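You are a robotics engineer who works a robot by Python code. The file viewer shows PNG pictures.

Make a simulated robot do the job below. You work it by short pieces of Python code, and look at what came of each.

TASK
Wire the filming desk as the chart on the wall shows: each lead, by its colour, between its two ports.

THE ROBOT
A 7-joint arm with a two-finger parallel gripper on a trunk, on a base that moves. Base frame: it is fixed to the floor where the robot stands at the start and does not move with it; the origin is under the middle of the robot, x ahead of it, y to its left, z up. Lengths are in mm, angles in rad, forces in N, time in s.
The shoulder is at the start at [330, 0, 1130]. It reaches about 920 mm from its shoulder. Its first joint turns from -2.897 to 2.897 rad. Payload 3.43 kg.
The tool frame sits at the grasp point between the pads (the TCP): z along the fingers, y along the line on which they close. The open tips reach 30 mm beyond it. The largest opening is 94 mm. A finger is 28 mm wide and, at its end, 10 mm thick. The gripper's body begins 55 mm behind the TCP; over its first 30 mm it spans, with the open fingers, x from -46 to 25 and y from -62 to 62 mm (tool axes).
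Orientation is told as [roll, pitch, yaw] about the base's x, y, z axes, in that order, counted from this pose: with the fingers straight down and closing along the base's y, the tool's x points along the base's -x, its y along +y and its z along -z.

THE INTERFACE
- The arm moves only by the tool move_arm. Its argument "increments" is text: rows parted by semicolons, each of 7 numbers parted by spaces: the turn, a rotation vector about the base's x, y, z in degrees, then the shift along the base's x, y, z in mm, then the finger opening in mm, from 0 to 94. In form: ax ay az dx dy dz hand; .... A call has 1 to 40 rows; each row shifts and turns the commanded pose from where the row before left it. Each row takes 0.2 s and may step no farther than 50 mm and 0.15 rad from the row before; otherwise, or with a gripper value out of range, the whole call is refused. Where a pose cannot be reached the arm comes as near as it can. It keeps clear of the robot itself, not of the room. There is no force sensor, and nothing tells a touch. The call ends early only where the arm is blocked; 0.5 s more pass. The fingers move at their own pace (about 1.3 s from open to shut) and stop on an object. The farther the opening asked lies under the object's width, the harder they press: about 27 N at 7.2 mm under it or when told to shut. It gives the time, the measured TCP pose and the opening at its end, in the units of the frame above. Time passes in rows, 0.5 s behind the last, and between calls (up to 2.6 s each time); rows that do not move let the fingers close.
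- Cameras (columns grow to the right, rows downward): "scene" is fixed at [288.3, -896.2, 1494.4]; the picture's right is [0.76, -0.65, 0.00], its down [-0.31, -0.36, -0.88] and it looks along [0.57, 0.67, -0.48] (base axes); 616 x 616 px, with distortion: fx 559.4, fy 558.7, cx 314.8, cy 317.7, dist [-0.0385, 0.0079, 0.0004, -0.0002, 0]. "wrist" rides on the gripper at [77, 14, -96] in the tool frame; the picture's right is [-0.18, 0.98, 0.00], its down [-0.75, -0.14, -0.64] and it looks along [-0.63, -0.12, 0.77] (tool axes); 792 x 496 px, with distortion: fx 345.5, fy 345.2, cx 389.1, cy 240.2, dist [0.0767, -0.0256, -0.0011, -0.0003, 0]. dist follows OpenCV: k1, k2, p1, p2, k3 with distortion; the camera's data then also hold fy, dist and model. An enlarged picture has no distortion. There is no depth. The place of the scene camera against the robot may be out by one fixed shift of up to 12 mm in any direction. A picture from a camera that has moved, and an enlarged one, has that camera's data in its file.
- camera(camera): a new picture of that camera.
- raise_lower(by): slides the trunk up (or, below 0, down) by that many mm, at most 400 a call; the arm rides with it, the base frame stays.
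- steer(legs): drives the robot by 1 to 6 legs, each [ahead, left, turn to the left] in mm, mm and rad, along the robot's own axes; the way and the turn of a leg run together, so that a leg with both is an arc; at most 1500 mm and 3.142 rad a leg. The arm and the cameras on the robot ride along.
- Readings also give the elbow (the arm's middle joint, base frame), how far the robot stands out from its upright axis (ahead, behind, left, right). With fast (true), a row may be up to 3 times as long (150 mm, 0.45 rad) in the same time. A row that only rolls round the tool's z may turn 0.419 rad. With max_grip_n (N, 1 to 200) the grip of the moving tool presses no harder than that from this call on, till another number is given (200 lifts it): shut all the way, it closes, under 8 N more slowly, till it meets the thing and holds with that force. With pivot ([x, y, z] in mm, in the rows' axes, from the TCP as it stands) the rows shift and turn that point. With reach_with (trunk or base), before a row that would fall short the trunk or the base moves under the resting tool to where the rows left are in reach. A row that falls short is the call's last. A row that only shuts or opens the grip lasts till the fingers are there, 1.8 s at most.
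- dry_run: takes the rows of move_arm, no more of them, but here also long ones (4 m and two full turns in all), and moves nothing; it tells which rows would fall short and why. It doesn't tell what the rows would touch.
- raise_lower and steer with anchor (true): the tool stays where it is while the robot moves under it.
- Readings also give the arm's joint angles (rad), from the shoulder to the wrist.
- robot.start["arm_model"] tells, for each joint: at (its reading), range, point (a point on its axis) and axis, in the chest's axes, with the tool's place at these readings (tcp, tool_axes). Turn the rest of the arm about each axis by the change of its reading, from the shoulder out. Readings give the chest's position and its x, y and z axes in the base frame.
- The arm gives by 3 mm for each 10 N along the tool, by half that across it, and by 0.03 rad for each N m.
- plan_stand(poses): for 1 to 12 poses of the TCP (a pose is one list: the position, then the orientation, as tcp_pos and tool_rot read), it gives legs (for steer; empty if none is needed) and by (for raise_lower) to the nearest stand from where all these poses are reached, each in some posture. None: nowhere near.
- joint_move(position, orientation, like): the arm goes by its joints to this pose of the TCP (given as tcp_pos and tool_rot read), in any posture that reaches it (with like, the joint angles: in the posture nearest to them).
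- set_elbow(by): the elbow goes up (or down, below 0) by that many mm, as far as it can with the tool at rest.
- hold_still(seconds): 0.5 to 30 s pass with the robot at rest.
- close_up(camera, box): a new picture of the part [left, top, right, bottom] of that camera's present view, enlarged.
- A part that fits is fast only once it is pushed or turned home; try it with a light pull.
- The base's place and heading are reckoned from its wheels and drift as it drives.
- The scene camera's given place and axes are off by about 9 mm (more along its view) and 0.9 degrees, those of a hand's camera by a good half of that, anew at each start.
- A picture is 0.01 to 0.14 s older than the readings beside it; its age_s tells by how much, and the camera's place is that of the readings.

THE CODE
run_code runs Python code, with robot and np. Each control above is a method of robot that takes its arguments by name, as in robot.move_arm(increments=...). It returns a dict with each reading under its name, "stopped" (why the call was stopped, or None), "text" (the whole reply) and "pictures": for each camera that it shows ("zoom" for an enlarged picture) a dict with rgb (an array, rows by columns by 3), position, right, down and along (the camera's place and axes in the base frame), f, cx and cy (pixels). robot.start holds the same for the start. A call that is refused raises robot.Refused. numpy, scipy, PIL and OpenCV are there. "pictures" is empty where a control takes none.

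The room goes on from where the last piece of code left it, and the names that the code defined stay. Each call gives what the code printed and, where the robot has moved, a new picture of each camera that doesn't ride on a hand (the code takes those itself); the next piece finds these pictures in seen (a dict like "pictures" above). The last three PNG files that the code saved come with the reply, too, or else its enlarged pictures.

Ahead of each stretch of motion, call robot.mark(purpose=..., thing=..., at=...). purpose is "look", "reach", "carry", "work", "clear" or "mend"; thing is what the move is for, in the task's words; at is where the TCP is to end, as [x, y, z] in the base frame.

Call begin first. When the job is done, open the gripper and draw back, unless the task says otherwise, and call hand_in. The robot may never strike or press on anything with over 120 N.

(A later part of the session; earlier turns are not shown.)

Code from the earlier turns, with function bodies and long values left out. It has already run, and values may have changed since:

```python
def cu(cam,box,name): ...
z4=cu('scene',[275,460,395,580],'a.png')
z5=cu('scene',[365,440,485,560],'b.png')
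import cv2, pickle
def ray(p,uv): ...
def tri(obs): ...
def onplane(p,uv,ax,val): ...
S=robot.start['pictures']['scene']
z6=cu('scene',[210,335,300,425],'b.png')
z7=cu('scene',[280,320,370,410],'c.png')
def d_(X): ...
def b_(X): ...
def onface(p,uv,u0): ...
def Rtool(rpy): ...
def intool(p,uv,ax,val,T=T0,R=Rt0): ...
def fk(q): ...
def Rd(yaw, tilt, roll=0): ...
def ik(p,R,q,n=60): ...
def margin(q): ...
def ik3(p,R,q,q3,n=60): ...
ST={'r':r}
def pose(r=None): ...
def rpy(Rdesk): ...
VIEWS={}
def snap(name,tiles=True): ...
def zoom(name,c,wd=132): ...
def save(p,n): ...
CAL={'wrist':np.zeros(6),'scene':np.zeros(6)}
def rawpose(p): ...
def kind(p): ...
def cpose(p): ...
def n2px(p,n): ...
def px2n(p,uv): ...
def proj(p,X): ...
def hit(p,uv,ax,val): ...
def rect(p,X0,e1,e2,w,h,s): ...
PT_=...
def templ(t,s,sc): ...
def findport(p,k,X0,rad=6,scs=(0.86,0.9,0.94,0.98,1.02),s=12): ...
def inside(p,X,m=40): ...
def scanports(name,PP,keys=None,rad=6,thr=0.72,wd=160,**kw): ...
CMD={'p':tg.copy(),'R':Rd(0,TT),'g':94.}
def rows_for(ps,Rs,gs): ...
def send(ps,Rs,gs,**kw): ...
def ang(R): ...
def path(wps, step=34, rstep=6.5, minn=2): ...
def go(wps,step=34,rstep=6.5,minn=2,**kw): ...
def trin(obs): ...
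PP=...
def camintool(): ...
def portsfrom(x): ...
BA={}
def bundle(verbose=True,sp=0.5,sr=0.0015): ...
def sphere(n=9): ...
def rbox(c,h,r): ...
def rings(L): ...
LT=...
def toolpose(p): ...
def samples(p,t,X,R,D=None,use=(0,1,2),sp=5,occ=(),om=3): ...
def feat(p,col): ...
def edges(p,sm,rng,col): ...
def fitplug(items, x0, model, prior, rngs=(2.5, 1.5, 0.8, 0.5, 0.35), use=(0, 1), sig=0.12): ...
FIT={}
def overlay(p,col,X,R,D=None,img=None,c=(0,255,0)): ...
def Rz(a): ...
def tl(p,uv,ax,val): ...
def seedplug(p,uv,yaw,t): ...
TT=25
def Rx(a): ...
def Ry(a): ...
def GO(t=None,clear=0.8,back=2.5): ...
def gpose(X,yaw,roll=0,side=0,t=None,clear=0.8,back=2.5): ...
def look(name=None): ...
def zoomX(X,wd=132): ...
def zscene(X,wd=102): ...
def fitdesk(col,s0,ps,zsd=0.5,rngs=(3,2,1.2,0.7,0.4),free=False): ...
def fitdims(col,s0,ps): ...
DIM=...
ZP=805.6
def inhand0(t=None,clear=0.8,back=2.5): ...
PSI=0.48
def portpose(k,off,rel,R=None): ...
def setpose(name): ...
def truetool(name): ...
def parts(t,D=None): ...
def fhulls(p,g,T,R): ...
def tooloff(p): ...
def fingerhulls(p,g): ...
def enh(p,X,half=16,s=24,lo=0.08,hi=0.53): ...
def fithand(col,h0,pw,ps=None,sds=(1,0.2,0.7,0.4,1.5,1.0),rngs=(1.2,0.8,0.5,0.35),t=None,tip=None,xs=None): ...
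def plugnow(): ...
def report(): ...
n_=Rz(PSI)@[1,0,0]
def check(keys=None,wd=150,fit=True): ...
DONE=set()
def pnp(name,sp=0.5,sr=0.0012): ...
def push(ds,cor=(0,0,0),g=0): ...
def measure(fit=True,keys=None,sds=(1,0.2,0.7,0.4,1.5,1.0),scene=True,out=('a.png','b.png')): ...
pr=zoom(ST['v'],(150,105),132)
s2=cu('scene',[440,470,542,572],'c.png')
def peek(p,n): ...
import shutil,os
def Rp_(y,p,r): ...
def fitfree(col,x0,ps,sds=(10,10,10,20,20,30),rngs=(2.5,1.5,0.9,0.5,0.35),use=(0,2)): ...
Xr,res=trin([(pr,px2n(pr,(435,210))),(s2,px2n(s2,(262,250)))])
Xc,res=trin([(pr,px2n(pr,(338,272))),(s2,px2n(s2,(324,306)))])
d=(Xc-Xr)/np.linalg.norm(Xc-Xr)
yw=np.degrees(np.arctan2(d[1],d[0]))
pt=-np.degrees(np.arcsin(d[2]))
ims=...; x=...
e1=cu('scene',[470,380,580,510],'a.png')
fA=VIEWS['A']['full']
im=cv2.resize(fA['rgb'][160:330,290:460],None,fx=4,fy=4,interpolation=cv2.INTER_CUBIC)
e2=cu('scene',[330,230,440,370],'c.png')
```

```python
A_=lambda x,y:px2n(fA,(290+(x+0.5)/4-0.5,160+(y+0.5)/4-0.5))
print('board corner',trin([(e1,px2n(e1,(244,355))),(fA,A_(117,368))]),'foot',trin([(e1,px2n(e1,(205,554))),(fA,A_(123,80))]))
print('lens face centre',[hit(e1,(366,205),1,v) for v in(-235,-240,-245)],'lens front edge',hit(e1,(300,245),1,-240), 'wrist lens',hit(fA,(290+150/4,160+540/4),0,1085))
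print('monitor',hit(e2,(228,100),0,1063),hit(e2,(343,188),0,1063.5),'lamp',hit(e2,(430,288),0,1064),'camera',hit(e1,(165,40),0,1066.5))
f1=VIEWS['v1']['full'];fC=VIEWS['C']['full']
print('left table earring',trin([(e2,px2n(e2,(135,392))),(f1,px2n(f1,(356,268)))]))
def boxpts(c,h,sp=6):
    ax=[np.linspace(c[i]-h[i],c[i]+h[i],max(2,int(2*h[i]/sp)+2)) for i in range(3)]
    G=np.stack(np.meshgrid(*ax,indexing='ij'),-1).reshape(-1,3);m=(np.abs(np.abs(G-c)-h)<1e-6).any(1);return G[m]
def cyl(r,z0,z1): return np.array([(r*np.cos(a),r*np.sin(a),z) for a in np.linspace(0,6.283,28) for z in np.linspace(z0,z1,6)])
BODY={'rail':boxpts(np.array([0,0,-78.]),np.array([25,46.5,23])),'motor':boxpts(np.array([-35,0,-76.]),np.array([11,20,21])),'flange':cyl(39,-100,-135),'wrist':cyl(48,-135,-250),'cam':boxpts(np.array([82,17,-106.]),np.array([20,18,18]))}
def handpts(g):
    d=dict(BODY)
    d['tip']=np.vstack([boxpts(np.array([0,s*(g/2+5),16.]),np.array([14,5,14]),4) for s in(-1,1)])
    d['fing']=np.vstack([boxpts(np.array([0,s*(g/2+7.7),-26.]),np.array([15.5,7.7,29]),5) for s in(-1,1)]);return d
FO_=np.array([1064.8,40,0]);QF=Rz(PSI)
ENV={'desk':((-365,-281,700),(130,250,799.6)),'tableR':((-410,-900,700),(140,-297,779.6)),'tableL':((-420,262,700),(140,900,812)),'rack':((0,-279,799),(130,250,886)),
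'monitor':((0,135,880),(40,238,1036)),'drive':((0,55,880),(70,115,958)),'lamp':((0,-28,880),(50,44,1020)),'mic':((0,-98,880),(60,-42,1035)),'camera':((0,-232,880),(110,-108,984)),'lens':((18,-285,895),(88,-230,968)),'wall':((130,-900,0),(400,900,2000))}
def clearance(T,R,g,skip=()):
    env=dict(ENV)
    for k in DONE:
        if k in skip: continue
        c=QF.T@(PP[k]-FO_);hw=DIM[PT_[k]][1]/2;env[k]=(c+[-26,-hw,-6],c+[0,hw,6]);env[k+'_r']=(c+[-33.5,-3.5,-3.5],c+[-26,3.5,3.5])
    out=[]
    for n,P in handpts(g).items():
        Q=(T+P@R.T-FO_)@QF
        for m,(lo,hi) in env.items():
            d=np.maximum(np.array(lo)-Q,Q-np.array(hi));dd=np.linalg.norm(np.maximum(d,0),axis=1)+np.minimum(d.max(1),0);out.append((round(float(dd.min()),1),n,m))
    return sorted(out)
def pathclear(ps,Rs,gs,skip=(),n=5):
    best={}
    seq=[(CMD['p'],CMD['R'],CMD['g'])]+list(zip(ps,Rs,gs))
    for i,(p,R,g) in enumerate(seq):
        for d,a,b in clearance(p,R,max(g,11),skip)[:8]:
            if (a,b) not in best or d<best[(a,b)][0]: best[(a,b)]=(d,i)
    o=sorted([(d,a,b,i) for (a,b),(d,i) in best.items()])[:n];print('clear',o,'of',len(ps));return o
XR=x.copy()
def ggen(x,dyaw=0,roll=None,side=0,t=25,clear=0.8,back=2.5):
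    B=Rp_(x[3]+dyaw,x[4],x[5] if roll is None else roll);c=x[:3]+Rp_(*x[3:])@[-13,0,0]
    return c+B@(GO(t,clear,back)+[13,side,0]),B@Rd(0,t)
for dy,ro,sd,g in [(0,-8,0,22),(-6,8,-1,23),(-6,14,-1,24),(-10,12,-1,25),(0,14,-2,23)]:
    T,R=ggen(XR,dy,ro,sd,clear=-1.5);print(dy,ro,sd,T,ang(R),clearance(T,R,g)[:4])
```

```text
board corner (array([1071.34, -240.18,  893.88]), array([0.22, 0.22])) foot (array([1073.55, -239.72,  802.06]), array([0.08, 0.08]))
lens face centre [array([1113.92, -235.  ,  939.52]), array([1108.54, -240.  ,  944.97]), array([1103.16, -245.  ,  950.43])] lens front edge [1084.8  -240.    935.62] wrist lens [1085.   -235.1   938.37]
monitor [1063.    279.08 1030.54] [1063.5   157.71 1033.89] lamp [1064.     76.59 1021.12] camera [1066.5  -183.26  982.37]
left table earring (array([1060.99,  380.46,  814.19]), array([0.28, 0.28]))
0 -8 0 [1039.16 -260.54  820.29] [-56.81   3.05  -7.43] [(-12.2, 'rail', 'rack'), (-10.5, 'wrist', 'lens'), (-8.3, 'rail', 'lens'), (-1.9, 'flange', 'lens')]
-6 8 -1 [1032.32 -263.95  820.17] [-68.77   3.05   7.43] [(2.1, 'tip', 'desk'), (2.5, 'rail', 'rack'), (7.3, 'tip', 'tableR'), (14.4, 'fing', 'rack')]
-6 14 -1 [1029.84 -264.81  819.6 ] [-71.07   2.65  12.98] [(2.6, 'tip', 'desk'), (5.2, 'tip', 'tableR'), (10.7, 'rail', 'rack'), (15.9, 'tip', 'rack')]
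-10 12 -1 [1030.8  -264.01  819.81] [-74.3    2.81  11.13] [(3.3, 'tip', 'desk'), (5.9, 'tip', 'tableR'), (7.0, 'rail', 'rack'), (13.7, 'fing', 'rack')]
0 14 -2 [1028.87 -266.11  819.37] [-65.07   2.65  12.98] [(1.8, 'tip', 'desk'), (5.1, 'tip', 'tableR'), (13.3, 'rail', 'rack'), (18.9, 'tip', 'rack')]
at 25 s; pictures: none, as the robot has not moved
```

```python
ENV['rack']=((0,-279,799),(130,250,894));ENV['tableL']=((-420,252,700),(140,900,811))
def release(g):
    send([CMD['p']+n_*1.0],[CMD['R']],[g])
def goc(wps,skip=(),minc=1.5,step=34,rstep=6.5,minn=2,**kw):
    P=path(wps,step,rstep,minn);o=pathclear(*P,skip=skip)
    assert o[0][0]>minc,'too close'
    return send(*P,**kw)
T,R=ggen(XR,-6,13,-1,clear=-1.0);pre=T-R[:,2]*26;a=ang(R)
c=CMD['p'].copy()
wps=[(c+[-9,0,20],(PSI,TT),23),((1012,-200,895),(-28,16,5),24),((1016,-255,872),(a[0]+8,6,11),24),(pre,a,24)]
robot.mark(purpose='clear',thing='red lead at MIXER MIC',at=list(b_(c+[-9,0,20])))
release(23)
robot.mark(purpose='reach',thing='red lead, other plug',at=list(b_(T)))
goc(wps,skip=('MIX_MIC',))
look();pz=zoomX(XR[:3]+Rp_(*XR[3:])@[-13,0,0],150);sz=zscene(XR[:3])
x,ims=fitfree('red',XR,[pz],sds=(2,2,1,5,5,10))
save(VIEWS[ST['v']]['full'],'a.png');save(ims[0],'b.png');save(overlay(sz,'red',XR[:3],Rp_(*XR[3:])),'c.png')
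```

```text
t 26.2 stopped None tcp [1039.24 -163.59  866.6 ] err [ 0.51 -0.35 -0.32] [ 0.11 -0.21 -0.05] w 22.8 q [ 1.07  1.07 -1.6   1.47  0.89 -1.09  0.47] el [ 617. -213. 1080.] ch 1259.1
clear [(2.4, 'tip', 'rack', 0), (9.3, 'motor', 'camera', 0), (12.5, 'fing', 'rack', 0), (15.3, 'fing', 'camera', 0), (16.7, 'tip', 'camera', 1)] of 15
t 29.7 stopped None tcp [1024.66 -266.37  847.1 ] err [-0.04 -0.86  1.54] [ 0.02  0.05 -0.05] w 23.8 q [ 0.93  1.07 -1.31  1.    1.03 -1.29  1.27] el [ 650. -187. 1087.] ch 1258.2
v7 tool [1025.47 -265.14  844.65] err [ 0.77  0.37 -0.9 ] [-0.07 -0.12 -0.14]
fit red [1045.48 -276.75  784.92  -60.31   20.54   -8.98] sd [0.13 0.24 0.37 0.09 0.43 0.49] rms 0.46 114
at 30 s; pictures: scene, a.png, b.png, c.png
```

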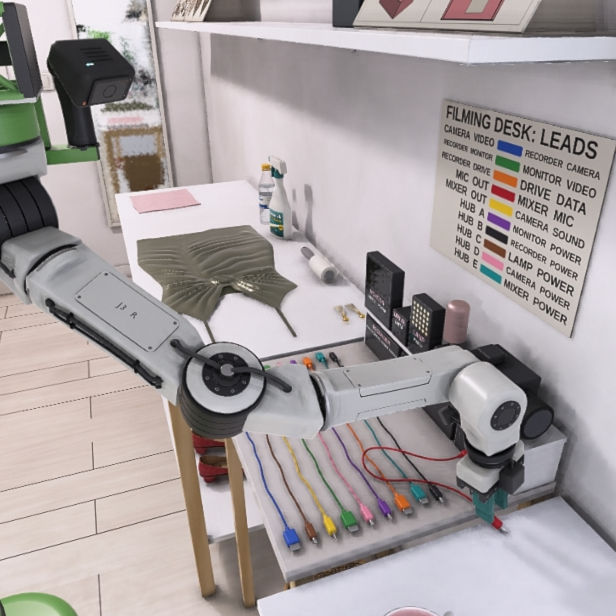

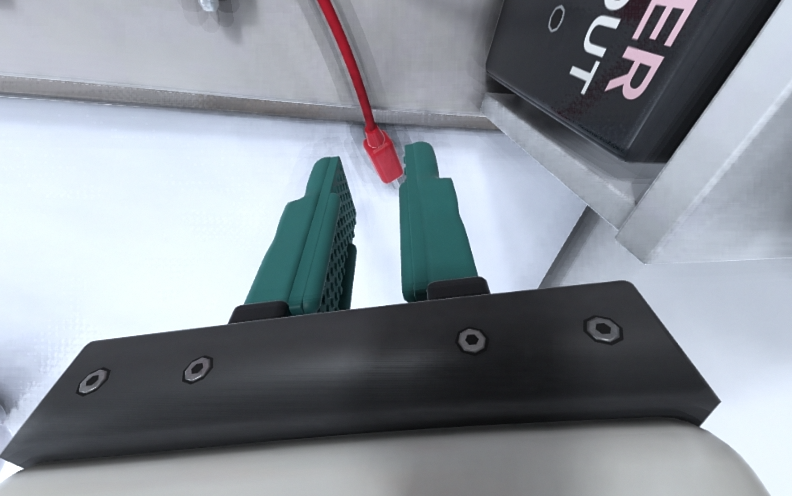

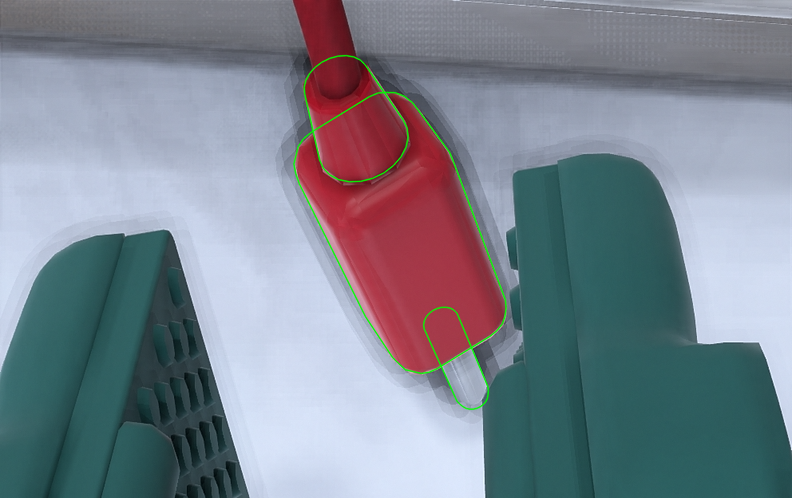

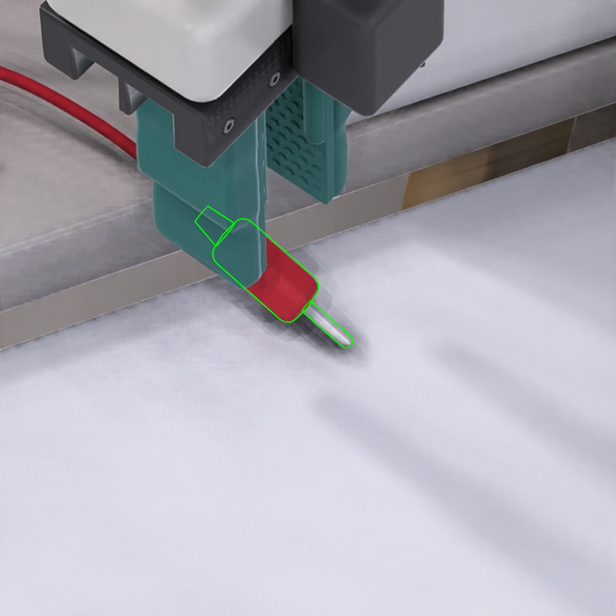

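```python
T,R=ggen(XR,-5,9,-1,clear=-1.5)
goc([(T,ang(R),22)],step=14,minc=0.8)
def close(): return send([CMD['p']],[CMD['R']],[0.])
close()
look();pz=zoomX(XR[:3]+Rp_(*XR[3:])@[-13,0,0],150)
h,rel,im=fithand('red',[0,0,1.5,0,0,-15],pz,sds=(1,0.5,1,2,4,15),rngs=(2,1.2,0.8,0.5,0.35))
save(im,'b.png');save(zscene(XR[:3]),'c.png')
```

```text
clear [(2.2, 'tip', 'desk', 4), (4.1, 'rail', 'rack', 4), (7.1, 'tip', 'tableR', 4), (15.5, 'fing', 'rack', 4), (17.6, 'tip', 'rack', 4)] of 4
t 31.2 stopped None tcp [1031.97 -264.86  820.5 ] err [ 0.1  -0.65  0.41] [-0.07 -0.15 -0.07] w 22.3 q [ 0.81  1.09 -1.32  0.8   1.06 -1.25  1.17] el [ 681. -161. 1097.] ch 1258.2
t 32.0 stopped None tcp [1032.13 -265.01  820.1 ] err [ 0.26 -0.8   0.01] [-0.07 -0.15 -0.07] w 10.9 q [ 0.81  1.09 -1.32  0.79  1.06 -1.25  1.16] el [ 683. -160. 1094.] ch 1258.2
v8 tool [1030.45 -264.57  819.88] err [-1.42 -0.36 -0.21] [-0.05  0.08 -0.09]
hand red [ 1.07  0.06  3.07  0.58 -2.64  6.04] sd [0.71 0.18 0.42 0.25 0.59 1.65] rms 0.56 43
at 32 s; pictures: scene, b.png, c.png
```

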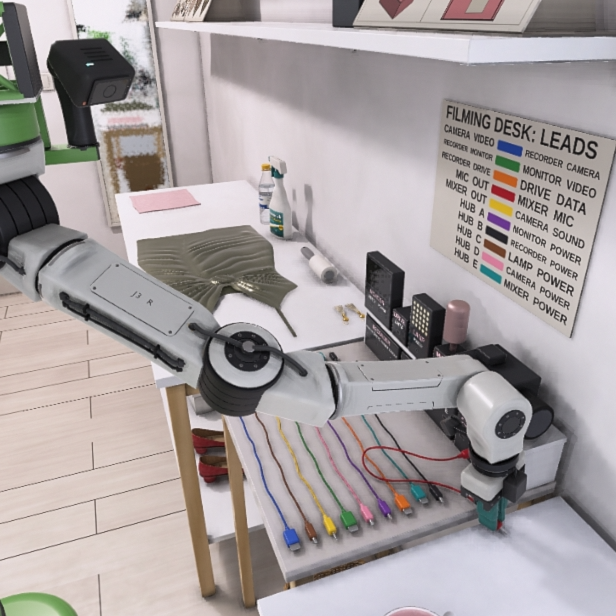

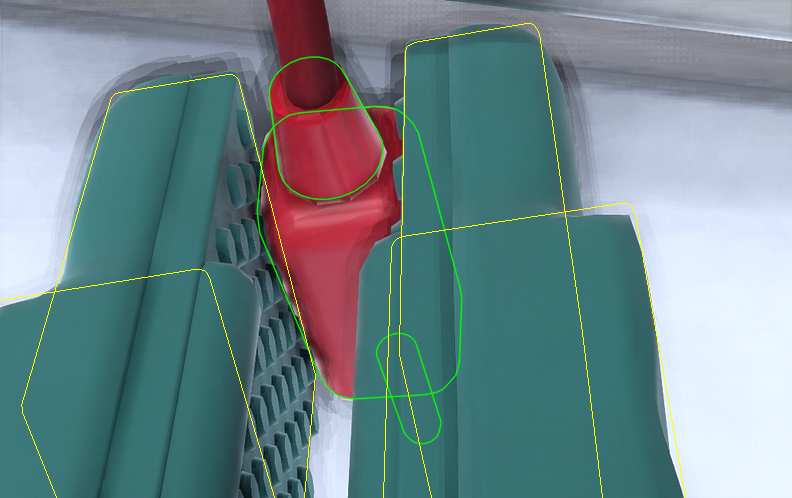

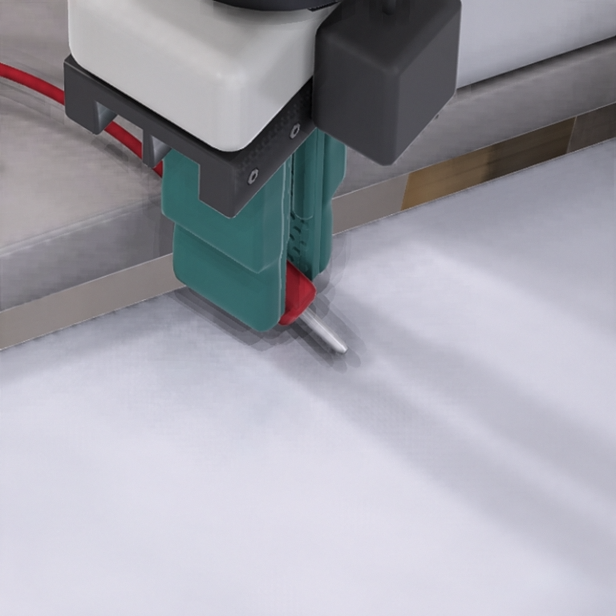

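```python
def relof(h,t=None):
    o,Rn=inhand0(t);return o+Rn@np.array(h[:3],float),Rn@Rz(h[3])@Ry(h[4])@Rx(h[5])
HOLD={'col':'red','h':np.array([0.5,0.3,2.8,0.5,-1.5,0]),'port':'MIC_OUT'};HOLD['rel']=relof(HOLD['h'])
G=portpose('MIC_OUT',14+6,HOLD['rel']);c=CMD['p'].copy();a=ang(CMD['R'])
robot.mark(purpose='carry',thing='red lead to MIC OUT',at=list(b_(G)))
goc([(c+[-8,2,30],(a[0]+3,8,8),0),((1000,-215,915),(-45,18,4),0),((995,-120,955),(-12,TT,0),0),(G+[-9,-8,4],(PSI,TT,0),0),(G,(PSI,TT,0),0)],minc=0.8)
e=measure(sds=(1.5,0.2,1.5,0.4,3,1.0))
```

```text
clear [(4.1, 'rail', 'rack', 0), (4.2, 'tip', 'desk', 0), (7.9, 'tip', 'tableR', 0), (18.7, 'fing', 'desk', 0), (20.7, 'rail', 'lens', 0)] of 14
t 35.3 stopped None tcp [1016.11  -29.57  940.7 ] err [-0.82  0.74 -1.36] [ 0.15  0.13 -0.14] w 10.9 q [ 1.    1.13 -1.61  1.82  0.81 -1.34  0.84] el [ 637. -206. 1101.] ch 1259.9
v9 tool [1016.73  -29.95  941.51] err [-0.2   0.36 -0.55] [-0.29 -0.08  0.15]
v9 CAM_VIDEO 0.73 0.84 [ 0.   -0.2   0.49] NO
v9 LAMP_POWER 0.93 0.86 [ 0.   -0.48  0.72] 
v9 HUB_D 0.94 0.86 [ 0.   -0.07  0.89] 
v9 HUB_C 0.94 0.86 [ 0.   -0.2   0.98] 
v9 HUB_E 0.95 0.86 [0.   0.03 0.79] 
v9 CAM_POWER 0.91 0.84 [0.   0.09 0.45] 
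v9 HUB_B 0.94 0.86 [ 0.   -0.34  1.04] 
v9 MIX_POWER 0.94 0.86 [0.   0.23 0.75] 
v9 CAM_SOUND 0.91 0.84 [0.   0.04 0.38] 
v9 HUB_A 0.94 0.86 [ 0.   -0.44  1.04] 
v9 DRIVE_DATA 0.91 0.86 [ 0.   -0.66  0.84] 
v9 REC_CAM 0.94 0.86 [ 0.   -0.7   1.19] 
pnp 11 [-0.35  0.31 -0.27] [-0.08  0.05  0.02] res 1.22
hand red [-0.39  0.21  3.79 -0.02 -0.7   0.55] sd [0.08 0.06 0.06 0.13 0.13 0.86] rms 0.81 83
plug front [-21.54   0.44   0.04] tip [-7.54  0.37  0.18] yaw,pitch,roll [-0.29 -0.56  0.62]
at 35 s; pictures: scene, b.png, a.png
```

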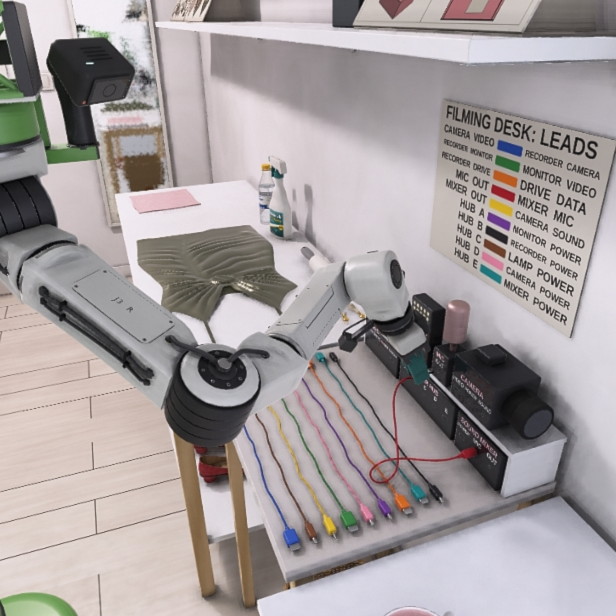

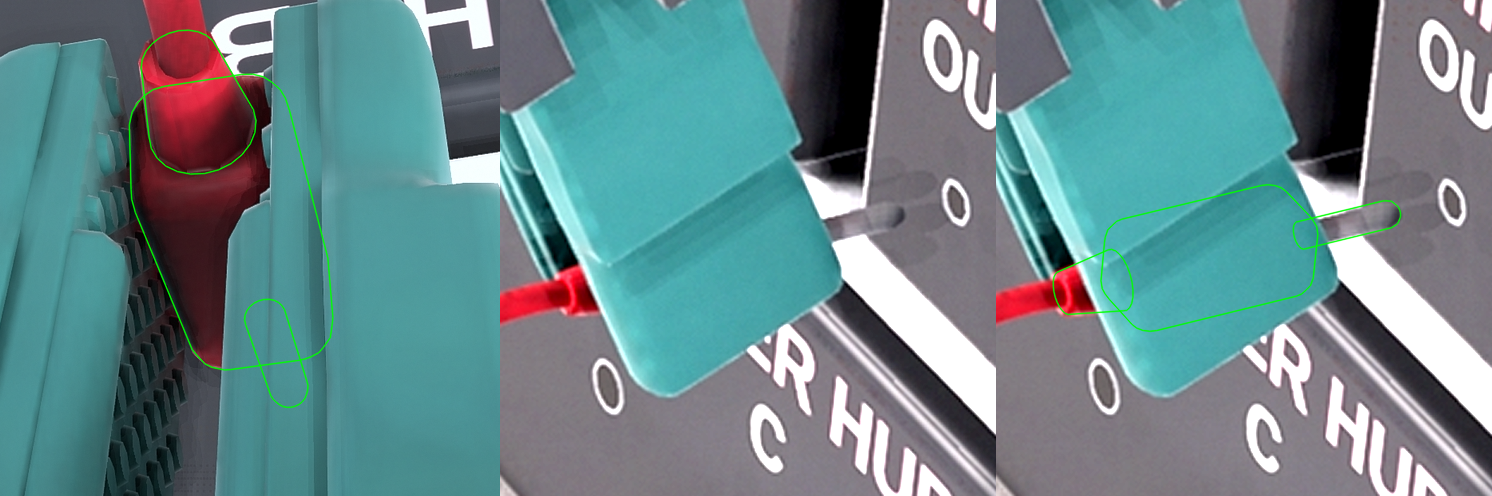

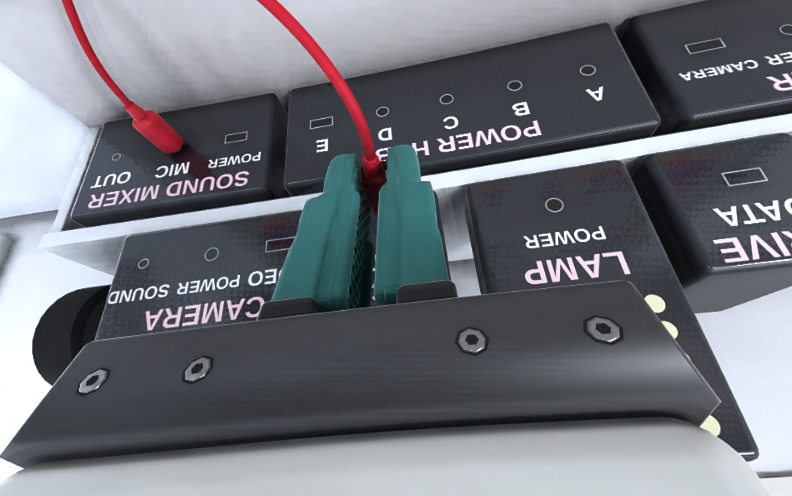

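```python
def insert(e,over=2.5):
    e0,e1,an=e;D=-e0[0];pl=DIM[LT[HOLD['col']]][4];gap=D-pl
    cor=-(0.7*e1+0.3*e0);cor[0]=0
    ds=[min(2.5,gap*0.4),gap-1.0]+list(np.linspace(gap-1.0,D,int(np.ceil((pl+1)/3.6))+1)[1:])+[D+over*0.7,D+over]
    robot.mark(purpose='work',thing='%s lead into %s'%(HOLD['col'],HOLD['port'].replace('_',' ')),at=list(b_(CMD['p']+n_*D)))
    r=push(ds,cor);HOLD['h']=HOLD.get('hl',HOLD['h']);return r
def pull(d=4.2): return push([-d*0.55,-d])
insert(e)
e=measure(out=('c.png','a.png'))
if abs(e[0][0])<0.6:
    pull();e=measure(out=('c.png','b.png'))
```

```text
t 37.5 stopped None tcp [1039.31  -30.72  941.7 ] err [-1.66 -0.23 -0.22] [ 0.05  0.25 -0.08] w 10.9 q [ 0.95  1.16 -1.6   1.74  0.85 -1.31  0.82] el [ 655. -197. 1110.] ch 1259.1
v10 tool [1037.88  -28.98  941.58] err [-3.1   1.52 -0.34] [ 0.03 -0.2   0.15]
v10 CAM_VIDEO 0.92 0.86 [0.   0.99 0.23] 
v10 LAMP_POWER 0.93 0.86 [0.   1.05 0.42] 
v10 HUB_D 0.94 0.86 [0.   1.15 0.24] 
v10 HUB_C 0.94 0.86 [0.   1.18 0.31] 
v10 HUB_E 0.94 0.86 [0.   1.12 0.19] 
v10 CAM_POWER 0.90 0.84 [0.   0.99 0.19] 
v10 HUB_B 0.94 0.86 [0.   1.22 0.34] 
v10 MIX_POWER 0.94 0.86 [0.   1.16 0.2 ] 
v10 CAM_SOUND 0.91 0.84 [0.   0.85 0.11] 
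v10 HUB_A 0.93 0.86 [0.   1.34 0.31] 
v10 DRIVE_DATA 0.53 0.86 [0.   1.13 0.52] NO
pnp 10 [ 0.15 -0.81 -0.4 ] [-0.1   0.01 -0.03] res 1.74
hand red [-0.37  0.01  3.67 -0.4  -0.57  0.98] sd [0.1  0.06 0.07 0.13 0.15 0.88] rms 0.58 78
plug front [ 0.11 -0.08 -0.09] tip [14.11 -0.18 -0.  ] yaw,pitch,roll [-0.41 -0.35  1.03]
t 38.0 stopped None tcp [1039.19  -30.66  941.4 ] err [ 2.41 -0.13 -0.52] [ 0.05 -0.15 -0.08] w 10.9 q [ 0.95  1.15 -1.6   1.74  0.84 -1.3   0.82] el [ 652. -200. 1108.] ch 1259.9
v11 tool [1037.8   -29.56  941.8 ] err [ 1.03  0.97 -0.11] [-0.06  0.17  0.1 ]
v11 CAM_VIDEO 0.92 0.86 [0.   0.29 0.68] 
v11 LAMP_POWER 0.92 0.86 [0.   0.38 0.86] 
v11 HUB_D 0.95 0.86 [0.   0.41 0.43] 
v11 HUB_C 0.94 0.86 [0.   0.5  0.51] 
v11 HUB_E 0.94 0.88 [0.   0.29 0.35] 
v11 CAM_POWER 0.90 0.84 [0.   0.22 0.65] 
v11 HUB_B 0.94 0.86 [0.   0.57 0.58] 
v11 MIX_POWER 0.93 0.86 [0.   0.16 0.33] 
v11 CAM_SOUND 0.91 0.84 [ 0.   -0.01  0.57] 
v11 HUB_A 0.94 0.86 [0.   0.7  0.58] 
pnp 10 [ 0.03 -0.35 -1.12] [-0.05 -0.11  0.03] res 2.24
hand red [-0.57  0.24  4.07  0.07 -1.36  1.23] sd [0.09 0.06 0.07 0.13 0.15 0.86] rms 0.56 82
plug front [0.06 0.15 0.24] tip [14.06  0.16  0.64] yaw,pitch,roll [ 0.03 -1.63  1.27]
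at 38 s; pictures: scene, a.png, b.png, c.png
```

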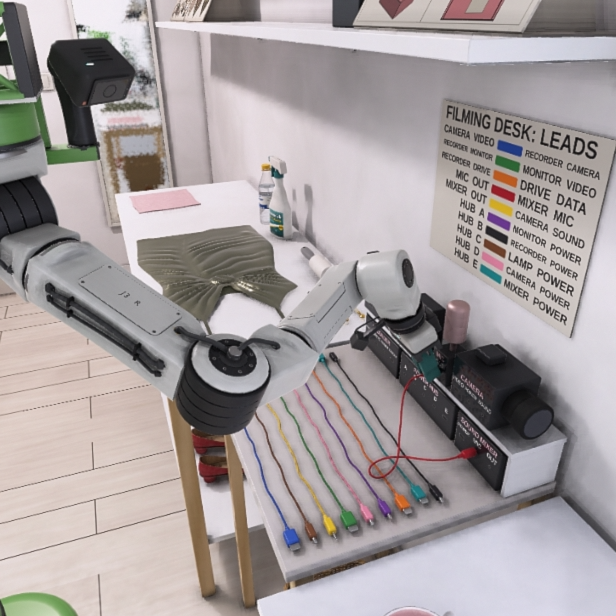

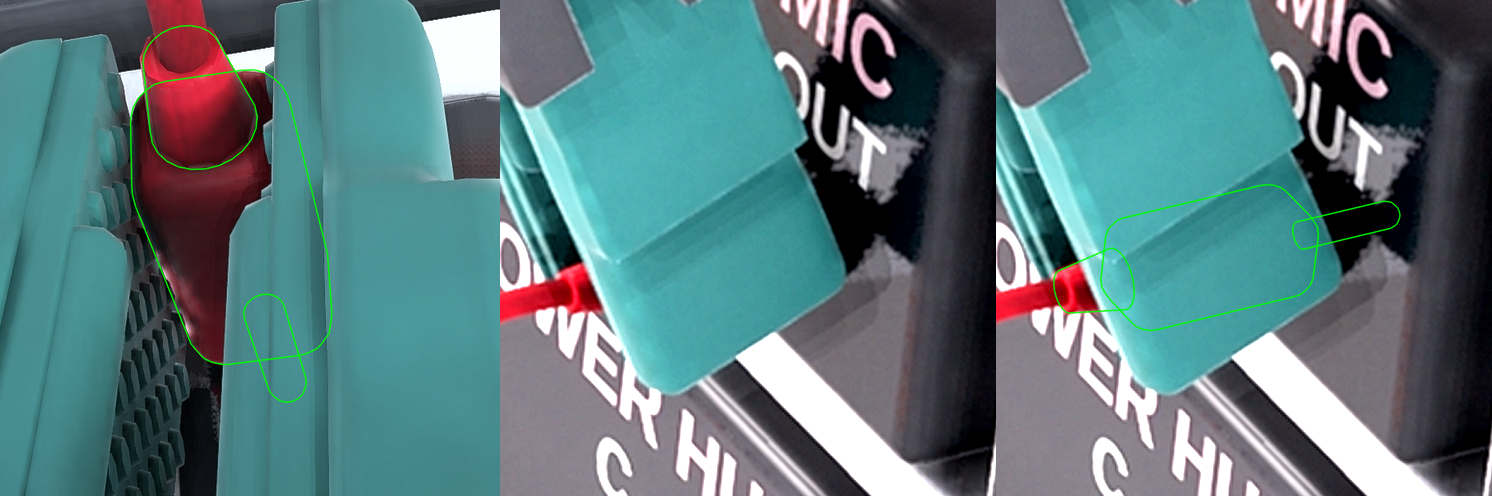

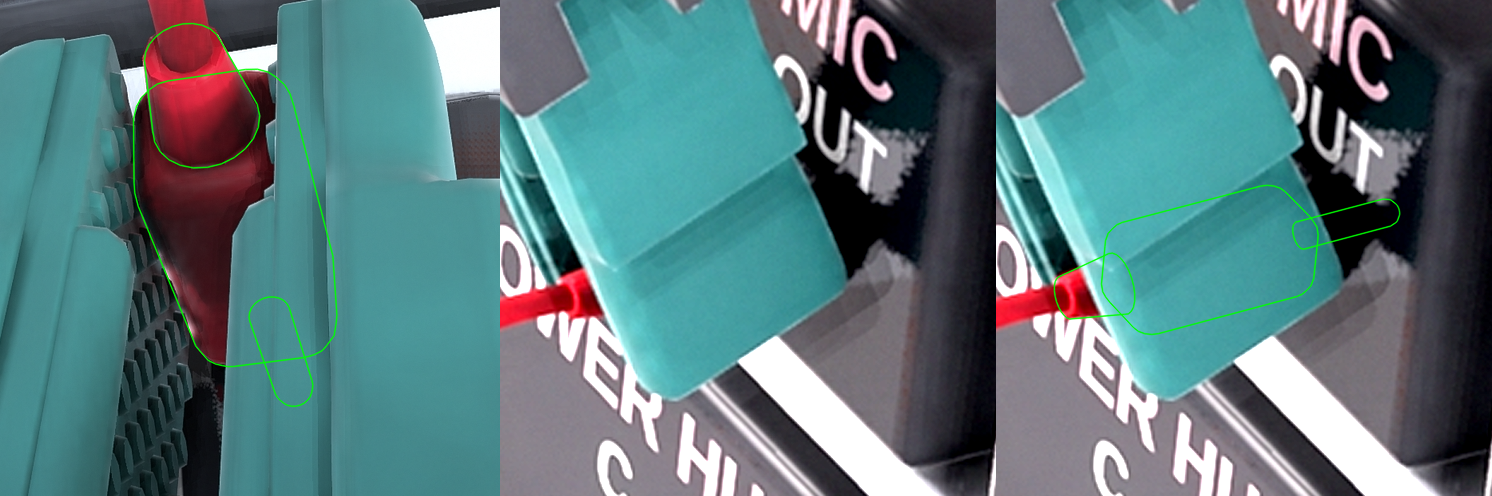

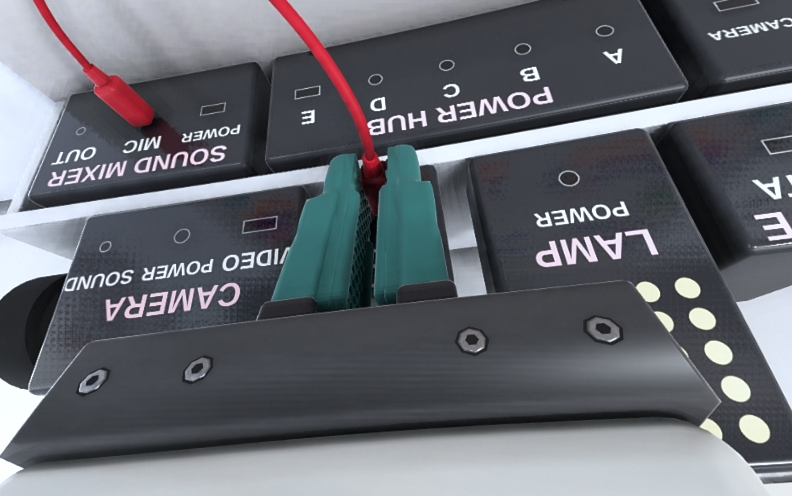

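```python
DONE.add('MIC_OUT')
seeds={'blueR':(z4,(86,400)),'brownR':(z4,(185,365)),'yellowR':(z4,(282,337)),'greenR':(z4,(377,305)),'pinkR':(z4,(468,278)),'purpleR':(z5,(102,350)),'orangeR':(z5,(191,322)),'tealR':(z5,(273,272)),'blackR':(z5,(362,268)),
'blueL':(z6,(105,305)),'brownL':(z6,(203,283)),'yellowL':(z6,(298,265)),'greenL':(z6,(393,245)),'pinkL':(z6,(485,224)),'purpleL':(z7,(97,308)),'orangeL':(z7,(188,288)),'tealL':(z7,(276,254)),'blackL':(z7,(364,248))}
PL={}
for n,(p,uv) in seeds.items():
    col=n[:-1];x,ims=fitdesk(col,seedplug(p,uv,90 if n[-1]=='L' else -90,LT[col]),[p],zsd=0.05);PL[n]=x[:3]
def prepose(x,side=0,up=26,t=None,roll=0):
    G=gpose((x[0],x[1],ZP),x[2],roll,side,t);return G+Rz(x[2])@[-10,0,up]
x=PL['blackL'];pre=prepose(x,-2);c=CMD['p'].copy()
robot.mark(purpose='clear',thing='red lead at MIC OUT',at=list(b_(c+[-9,0,20])))
release(22)
robot.mark(purpose='reach',thing='black lead, left plug',at=list(b_(pre)))
goc([(c+[-10,0,22],(PSI,TT),22),((1000,40,965),(15,TT),21),((978,160,915),(65,TT),20),(pre,(x[2],TT),20)],skip=('MIC_OUT',))
def sight(n,zsd=0.5,nb=None,wd=150):
    look();x=PL[n];col=n[:-1];pz=zoomX(np.r_[x[:2],ZP]+Rz(x[2])@[-14,0,0],wd)
    y,ims=fitdesk(col,x,[pz],zsd=zsd);print('tool-relative; was',x)
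    save(VIEWS[ST['v']]['full'],'a.png');save(ims[0],'b.png');ST['pz']=pz;return y
y=sight('blackL')
```

```text
fit blue [ 727.42 -208.55  -90.79  805.6     0.05    0.35] sd [0.04 0.1  0.12 0.05 0.26 0.28] rms 1.23 112
fit brown [ 758.89 -208.14  -90.05  805.59   -0.26    0.7 ] sd [0.04 0.11 0.13 0.05 0.25 0.27] rms 0.87 102
fit yellow [ 790.07 -207.91  -89.4   805.6     0.12    0.46] sd [0.04 0.07 0.12 0.05 0.23 0.26] rms 0.59 104
fit green [ 820.27 -207.85  -90.7   805.6     0.14    0.15] sd [0.05 0.1  0.14 0.05 0.26 0.29] rms 1.25 108
fit pink [ 852.04 -207.47  -89.25  805.6     0.14    0.24] sd [0.04 0.08 0.14 0.05 0.24 0.27] rms 0.50 99
fit purple [ 882.99 -207.05  -89.48  805.59   -0.29    0.45] sd [0.05 0.08 0.15 0.05 0.24 0.29] rms 0.76 97
fit orange [ 913.94 -207.    -89.41  805.59   -0.29   -0.01] sd [0.05 0.09 0.17 0.05 0.25 0.29] rms 0.73 96
fit teal [ 948.08 -197.64  -89.27  805.6    -0.04   -0.1 ] sd [0.05 0.09 0.17 0.05 0.23 0.29] rms 0.48 95
fit black [ 975.77 -206.09  -90.12  805.59   -0.68    0.22] sd [0.05 0.08 0.16 0.05 0.21 0.29] rms 0.75 96
fit blue [724.94 253.93  89.38 805.6   -0.09  -0.05] sd [0.05 0.16 0.17 0.05 0.24 0.28] rms 1.23 89
fit brown [755.29 254.2   89.75 805.6    0.1   -0.38] sd [0.05 0.14 0.18 0.05 0.24 0.28] rms 0.84 80
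fit yellow [786.2  254.63  90.28 805.6   -0.04  -0.32] sd [0.04 0.12 0.14 0.05 0.21 0.27] rms 0.73 83
fit green [818.13 255.22  86.18 805.6    0.26  -0.06] sd [0.06 0.2  0.2  0.05 0.28 0.27] rms 1.17 85
fit pink [848.06 255.07  90.33 805.6    0.01  -0.3 ] sd [0.05 0.13 0.16 0.05 0.21 0.27] rms 0.69 78
fit purple [879.07 255.34  90.26 805.6    0.26  -0.15] sd [0.05 0.14 0.16 0.05 0.22 0.29] rms 0.90 78
fit orange [910.03 255.47  89.52 805.59   0.16  -0.07] sd [0.07 0.15 0.21 0.05 0.23 0.29] rms 0.93 76
fit teal [943.95 264.91  90.3  805.59   0.16  -0.04] sd [0.06 0.15 0.22 0.05 0.23 0.29] rms 0.68 74
fit black [971.79 255.99  90.22 805.59   0.2   -0.11] sd [0.06 0.13 0.19 0.05 0.23 0.29] rms 0.83 77
t 39.1 stopped None tcp [1038.4   -31.15  941.7 ] err [ 0.63 -0.63 -0.22] [ 0.31 -0.21  0.04] w 21.8 q [ 0.95  1.15 -1.6   1.74  0.84 -1.3   0.82] el [ 652. -200. 1106.] ch 1260.0
clear [(2.2, 'tip', 'mic', 0), (9.2, 'motor', 'mic', 0), (12.3, 'fing', 'mic', 0), (16.7, 'fing', 'camera', 0), (16.9, 'tip', 'camera', 0)] of 17
t 42.9 stopped None tcp [973.48 217.93 858.7 ] err [-0.45 -0.21 -0.81] [-0.08  0.1   0.16] w 20.9 q [ 0.59  1.18 -1.71  1.58  1.42 -1.07 -0.59] el [ 728. -104. 1113.] ch 1260.4
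v12 tool [972.75 218.74 859.52] err [-1.19  0.61  0.02] [-0.1  -0.03  0.07]
fit black [971.77 257.82  90.7  806.33  -0.29   0.01] sd [0.04 0.28 0.1  0.21 0.26 0.26] rms 0.65 111
tool-relative; was [971.79 255.99  90.22]
at 43 s; pictures: scene, a.png, b.png
```

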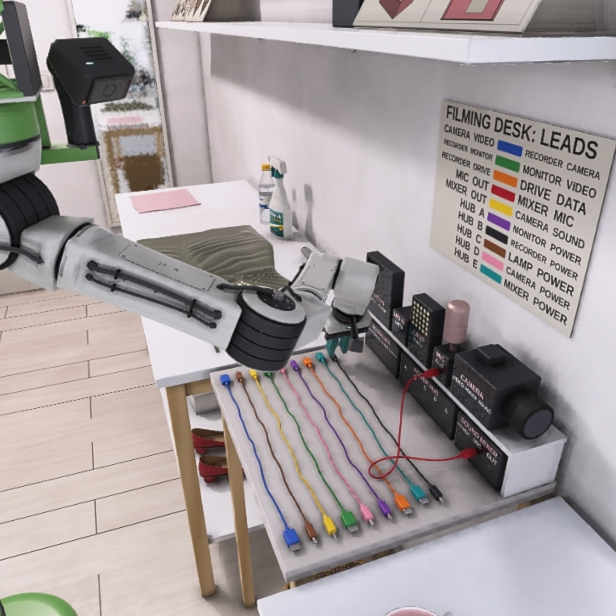

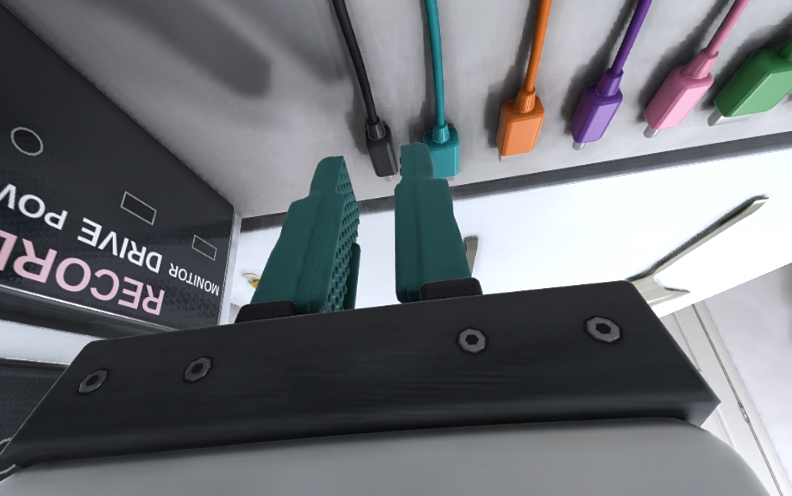

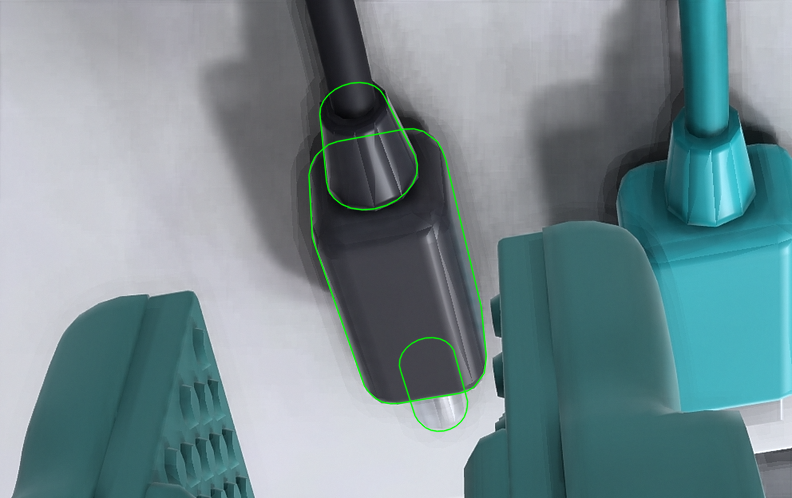

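```python
def grasp(n,y,side,g,t=None,roll=0,clear=0.8,back=2.5,minc=-0.5):
    X=np.array([y[0],y[1],y[3]])-(ST['T']-CMD['p']);X[2]=np.clip(X[2],ZP-0.5,ZP+0.6) if abs(X[2]-ZP)<1.5 else X[2]
    G=gpose(X,y[2],roll,side,t,clear,back);tt=TT if t is None else t
    goc([(G+Rz(y[2])@[-2,0,9],(y[2],tt,roll),g),(G,(y[2],tt,roll),g)],step=13,minc=minc)
    r=close();HOLD.clear();h=np.array([-0.3-(back-2.5)*-1,0.3,0.8-clear,0.4,0,0]);HOLD.update(col=n[:-1],h=h,rel=relof(h,t),t=t);return r
def standoff(k,gap=6,t=None,roll=0):
    HOLD['port']=k;R=Rd(PSI,(HOLD.get('t') or TT) if t is None else t,roll)
    return portpose(k,DIM[LT[HOLD['col']]][4]+gap,HOLD['rel'],R)
grasp('blackL',y,-2,20.3)
assert 9.5<ST['r']['gripper_width']<12.5
G=standoff('REC_POWER');c=CMD['p'].copy()
robot.mark(purpose='carry',thing='black lead to RECORDER POWER',at=list(b_(G)))
goc([(c+[2,-2,22],(86,TT),0),((992,212,869),(48,TT),0),(G+[-9,3,2],(8,TT),0),(G,(PSI,TT),0)],minc=-0.5)
e=measure()
```

```text
clear [(1.4, 'tip', 'desk', 4), (25.2, 'fing', 'desk', 4), (36.5, 'tip', 'tableL', 4), (39.8, 'wrist', 'monitor', 3), (41.2, 'rail', 'monitor', 3)] of 4
t 44.2 stopped None tcp [976.73 227.98 834.7 ] err [ 1.42 -1.39  0.59] [0.04 0.1  0.02] w 20.9 q [ 0.55  1.14 -1.72  1.51  1.4  -1.05 -0.63] el [ 731.  -84. 1101.] ch 1260.4
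t 44.9 stopped None tcp [976.95 227.95 834.4 ] err [ 1.65 -1.42  0.29] [-0.02  0.1  -0.15] w 10.5 q [ 0.55  1.14 -1.71  1.51  1.4  -1.05 -0.63] el [ 731.  -84. 1099.] ch 1260.4
clear [(1.4, 'tip', 'desk', 0), (17.2, 'tip', 'rack', 16), (24.1, 'motor', 'monitor', 16), (24.2, 'motor', 'drive', 16), (25.2, 'fing', 'desk', 0)] of 16
t 48.6 stopped None tcp [1021.14  176.82  864.4 ] err [ 0.06 -0.25 -1.48] [-0.05 -0.04  0.1 ] w 10.5 q [ 0.56  0.95 -1.6   1.63  0.56 -1.38  1.11] el [ 699.  -72. 1047.] ch 1260.4
v13 tool [1020.57  176.27  865.08] err [-0.51 -0.8  -0.79] [-0.    0.08 -0.09]
v13 REC_DRIVE 0.93 0.88 [0.   0.73 0.62] 
v13 REC_MON 0.93 0.86 [0.   0.86 0.74] 
v13 HUB_A 0.91 0.86 [0.   0.16 0.2 ] 
v13 HUB_B 0.92 0.86 [0.   0.08 0.09] 
v13 HUB_C 0.92 0.86 [ 0.   -0.1  -0.02] 
pnp 5 [ 0.57 -0.42 -0.81] [-0.17  0.02  0.01] res 2.43
hand black [-0.22  0.28  0.54  0.45  0.76  0.73] sd [0.05 0.05 0.05 0.11 0.12 0.83] rms 0.75 84
plug front [-14.85  -1.5   -1.02] tip [-5.86 -1.43 -1.13] yaw,pitch,roll [0.46 0.71 0.48]
at 49 s; pictures: scene, b.png, a.png
```

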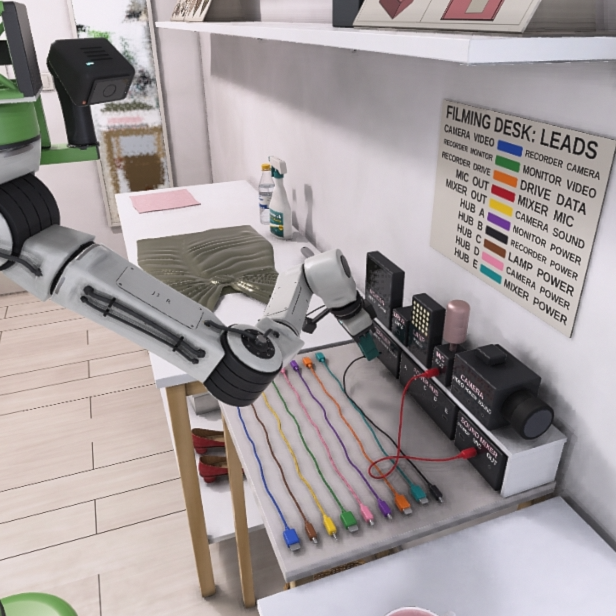

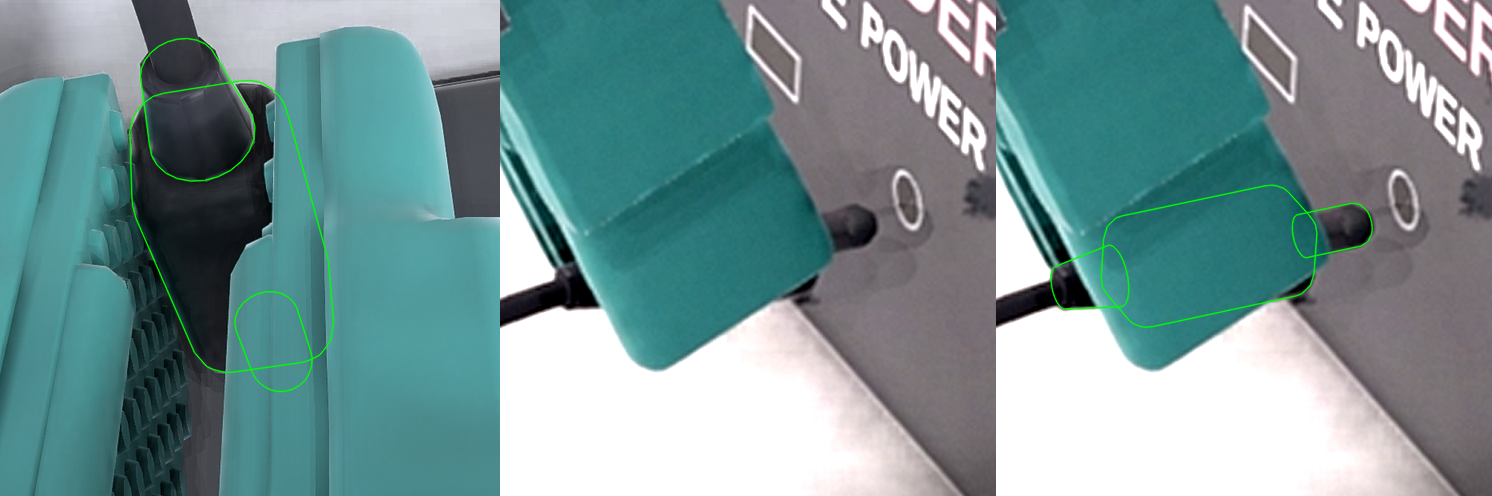

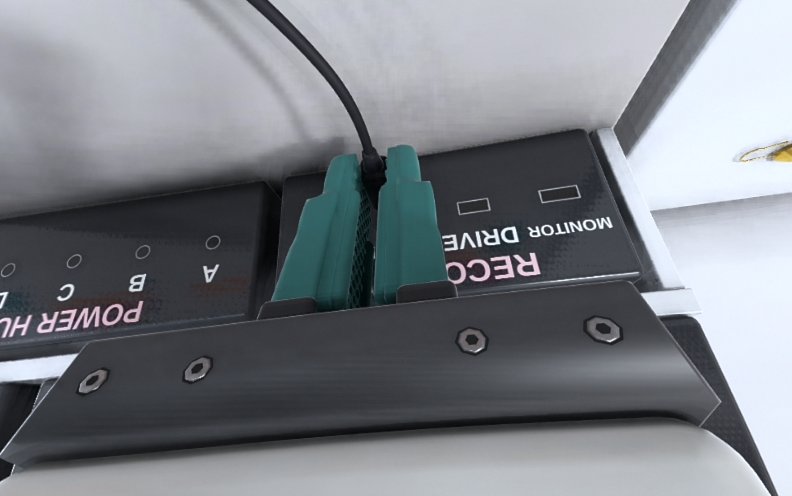

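```python
bundle(verbose=False,sp=0.6,sr=0.0012);print(BA['x'][:5].round(4).tolist(),BA['Ct'],np.degrees(CAL['wrist'][3:]))
def refit(sds=(1,0.2,0.7,0.4,1.5,1.0),scene=True):
    pnp(ST['v']);X,B=plugnow();h,rel,im=fithand(HOLD['col'],HOLD['h'],ST['pz'],enh(ST['sz'],X+[-8,0,0],40,5) if scene else None,sds=sds,t=HOLD.get('t'));HOLD['rel']=rel;HOLD['hl']=h;return report()
e=refit()
def seat(e,over=2.5,**kw):
    insert(e,over)
    e=measure(out=('c.png','a.png'),**kw)
    if abs(e[0][0])<0.6:
        pull(over+1.7);e=measure(out=('c.png','b.png'),**kw)
        if abs(e[0][0])<0.5: DONE.add(HOLD['port']);print('HELD',HOLD['port'])
    return e
e=seat(e)
```

```text
[1065.2629, -0.0096, 838.0863, 917.0458, -0.0003] [ 70.14  17.58 -94.68] [ 0.28  0.02 -0.5 ]
pnp 5 [ 0.49  0.01 -0.45] [-0.11  0.01  0.02] res 1.60
hand black [0.12 0.22 0.3  0.5  0.59 0.43] sd [0.05 0.05 0.05 0.11 0.12 0.82] rms 0.75 86
plug front [-14.97  -1.56  -0.99] tip [-5.97 -1.48 -1.07] yaw,pitch,roll [0.52 0.52 0.23]
t 50.2 stopped None tcp [1035.91  178.84  866.3 ] err [-2.63  0.12 -0.62] [-0.27  0.47  0.18] w 10.5 q [ 0.52  0.97 -1.57  1.56  0.6  -1.36  1.08] el [ 712.  -62. 1052.] ch 1260.6
v14 tool [1035.95  178.23  866.59] err [-2.59 -0.49 -0.33] [ 0.01 -0.57 -0.28]
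v14 REC_DRIVE 0.93 0.88 [0.   0.14 0.36] 
v14 REC_MON 0.93 0.86 [0.   0.21 0.38] 
v14 HUB_A 0.91 0.86 [ 0.   -0.32  0.35] 
v14 HUB_B 0.91 0.84 [ 0.   -0.34  0.35] 
v14 HUB_C 0.91 0.86 [ 0.   -0.53  0.35] 
pnp 5 [ 0.39 -0.09 -0.58] [0.   0.01 0.01] res 1.16
hand black [0.08 0.12 0.46 0.1  0.2  0.33] sd [0.06 0.06 0.08 0.14 0.19 0.78] rms 0.46 85
plug front [-0.04  0.12  0.19] tip [8.96 0.14 0.07] yaw,pitch,roll [0.12 0.78 0.05]
t 50.8 stopped None tcp [1035.72  178.78  866.  ] err [ 1.38  0.09 -0.92] [-0.05 -0.1   0.1 ] w 10.5 q [ 0.53  0.98 -1.59  1.58  0.59 -1.35  1.1 ] el [ 710.  -68. 1055.] ch 1259.6
v15 tool [1037.19  178.13  865.33] err [ 2.85 -0.55 -1.59] [ 0.07  0.04 -0.2 ]
v15 REC_DRIVE 0.93 0.86 [ 0.   -0.1   0.32] 
v15 REC_MON 0.94 0.86 [ 0.   -0.42  0.3 ] 
v15 HUB_A 0.91 0.84 [0.   0.91 0.41] 
v15 HUB_B 0.91 0.84 [0.   1.34 0.43] 
v15 HUB_C 0.91 0.84 [0.   1.64 0.46] 
pnp 5 [-1.01  0.03  0.33] [ 0.02  0.01 -0.04] res 2.01
hand black [0.17 0.1  0.39 0.05 0.25 0.24] sd [0.06 0.06 0.07 0.14 0.18 0.78] rms 0.44 87
plug front [0.18 0.1  0.07] tip [9.18 0.12 0.03] yaw,pitch,roll [0.08 0.22 0.06]
HELD REC_POWER
at 51 s; pictures: scene, a.png, b.png, c.png
```

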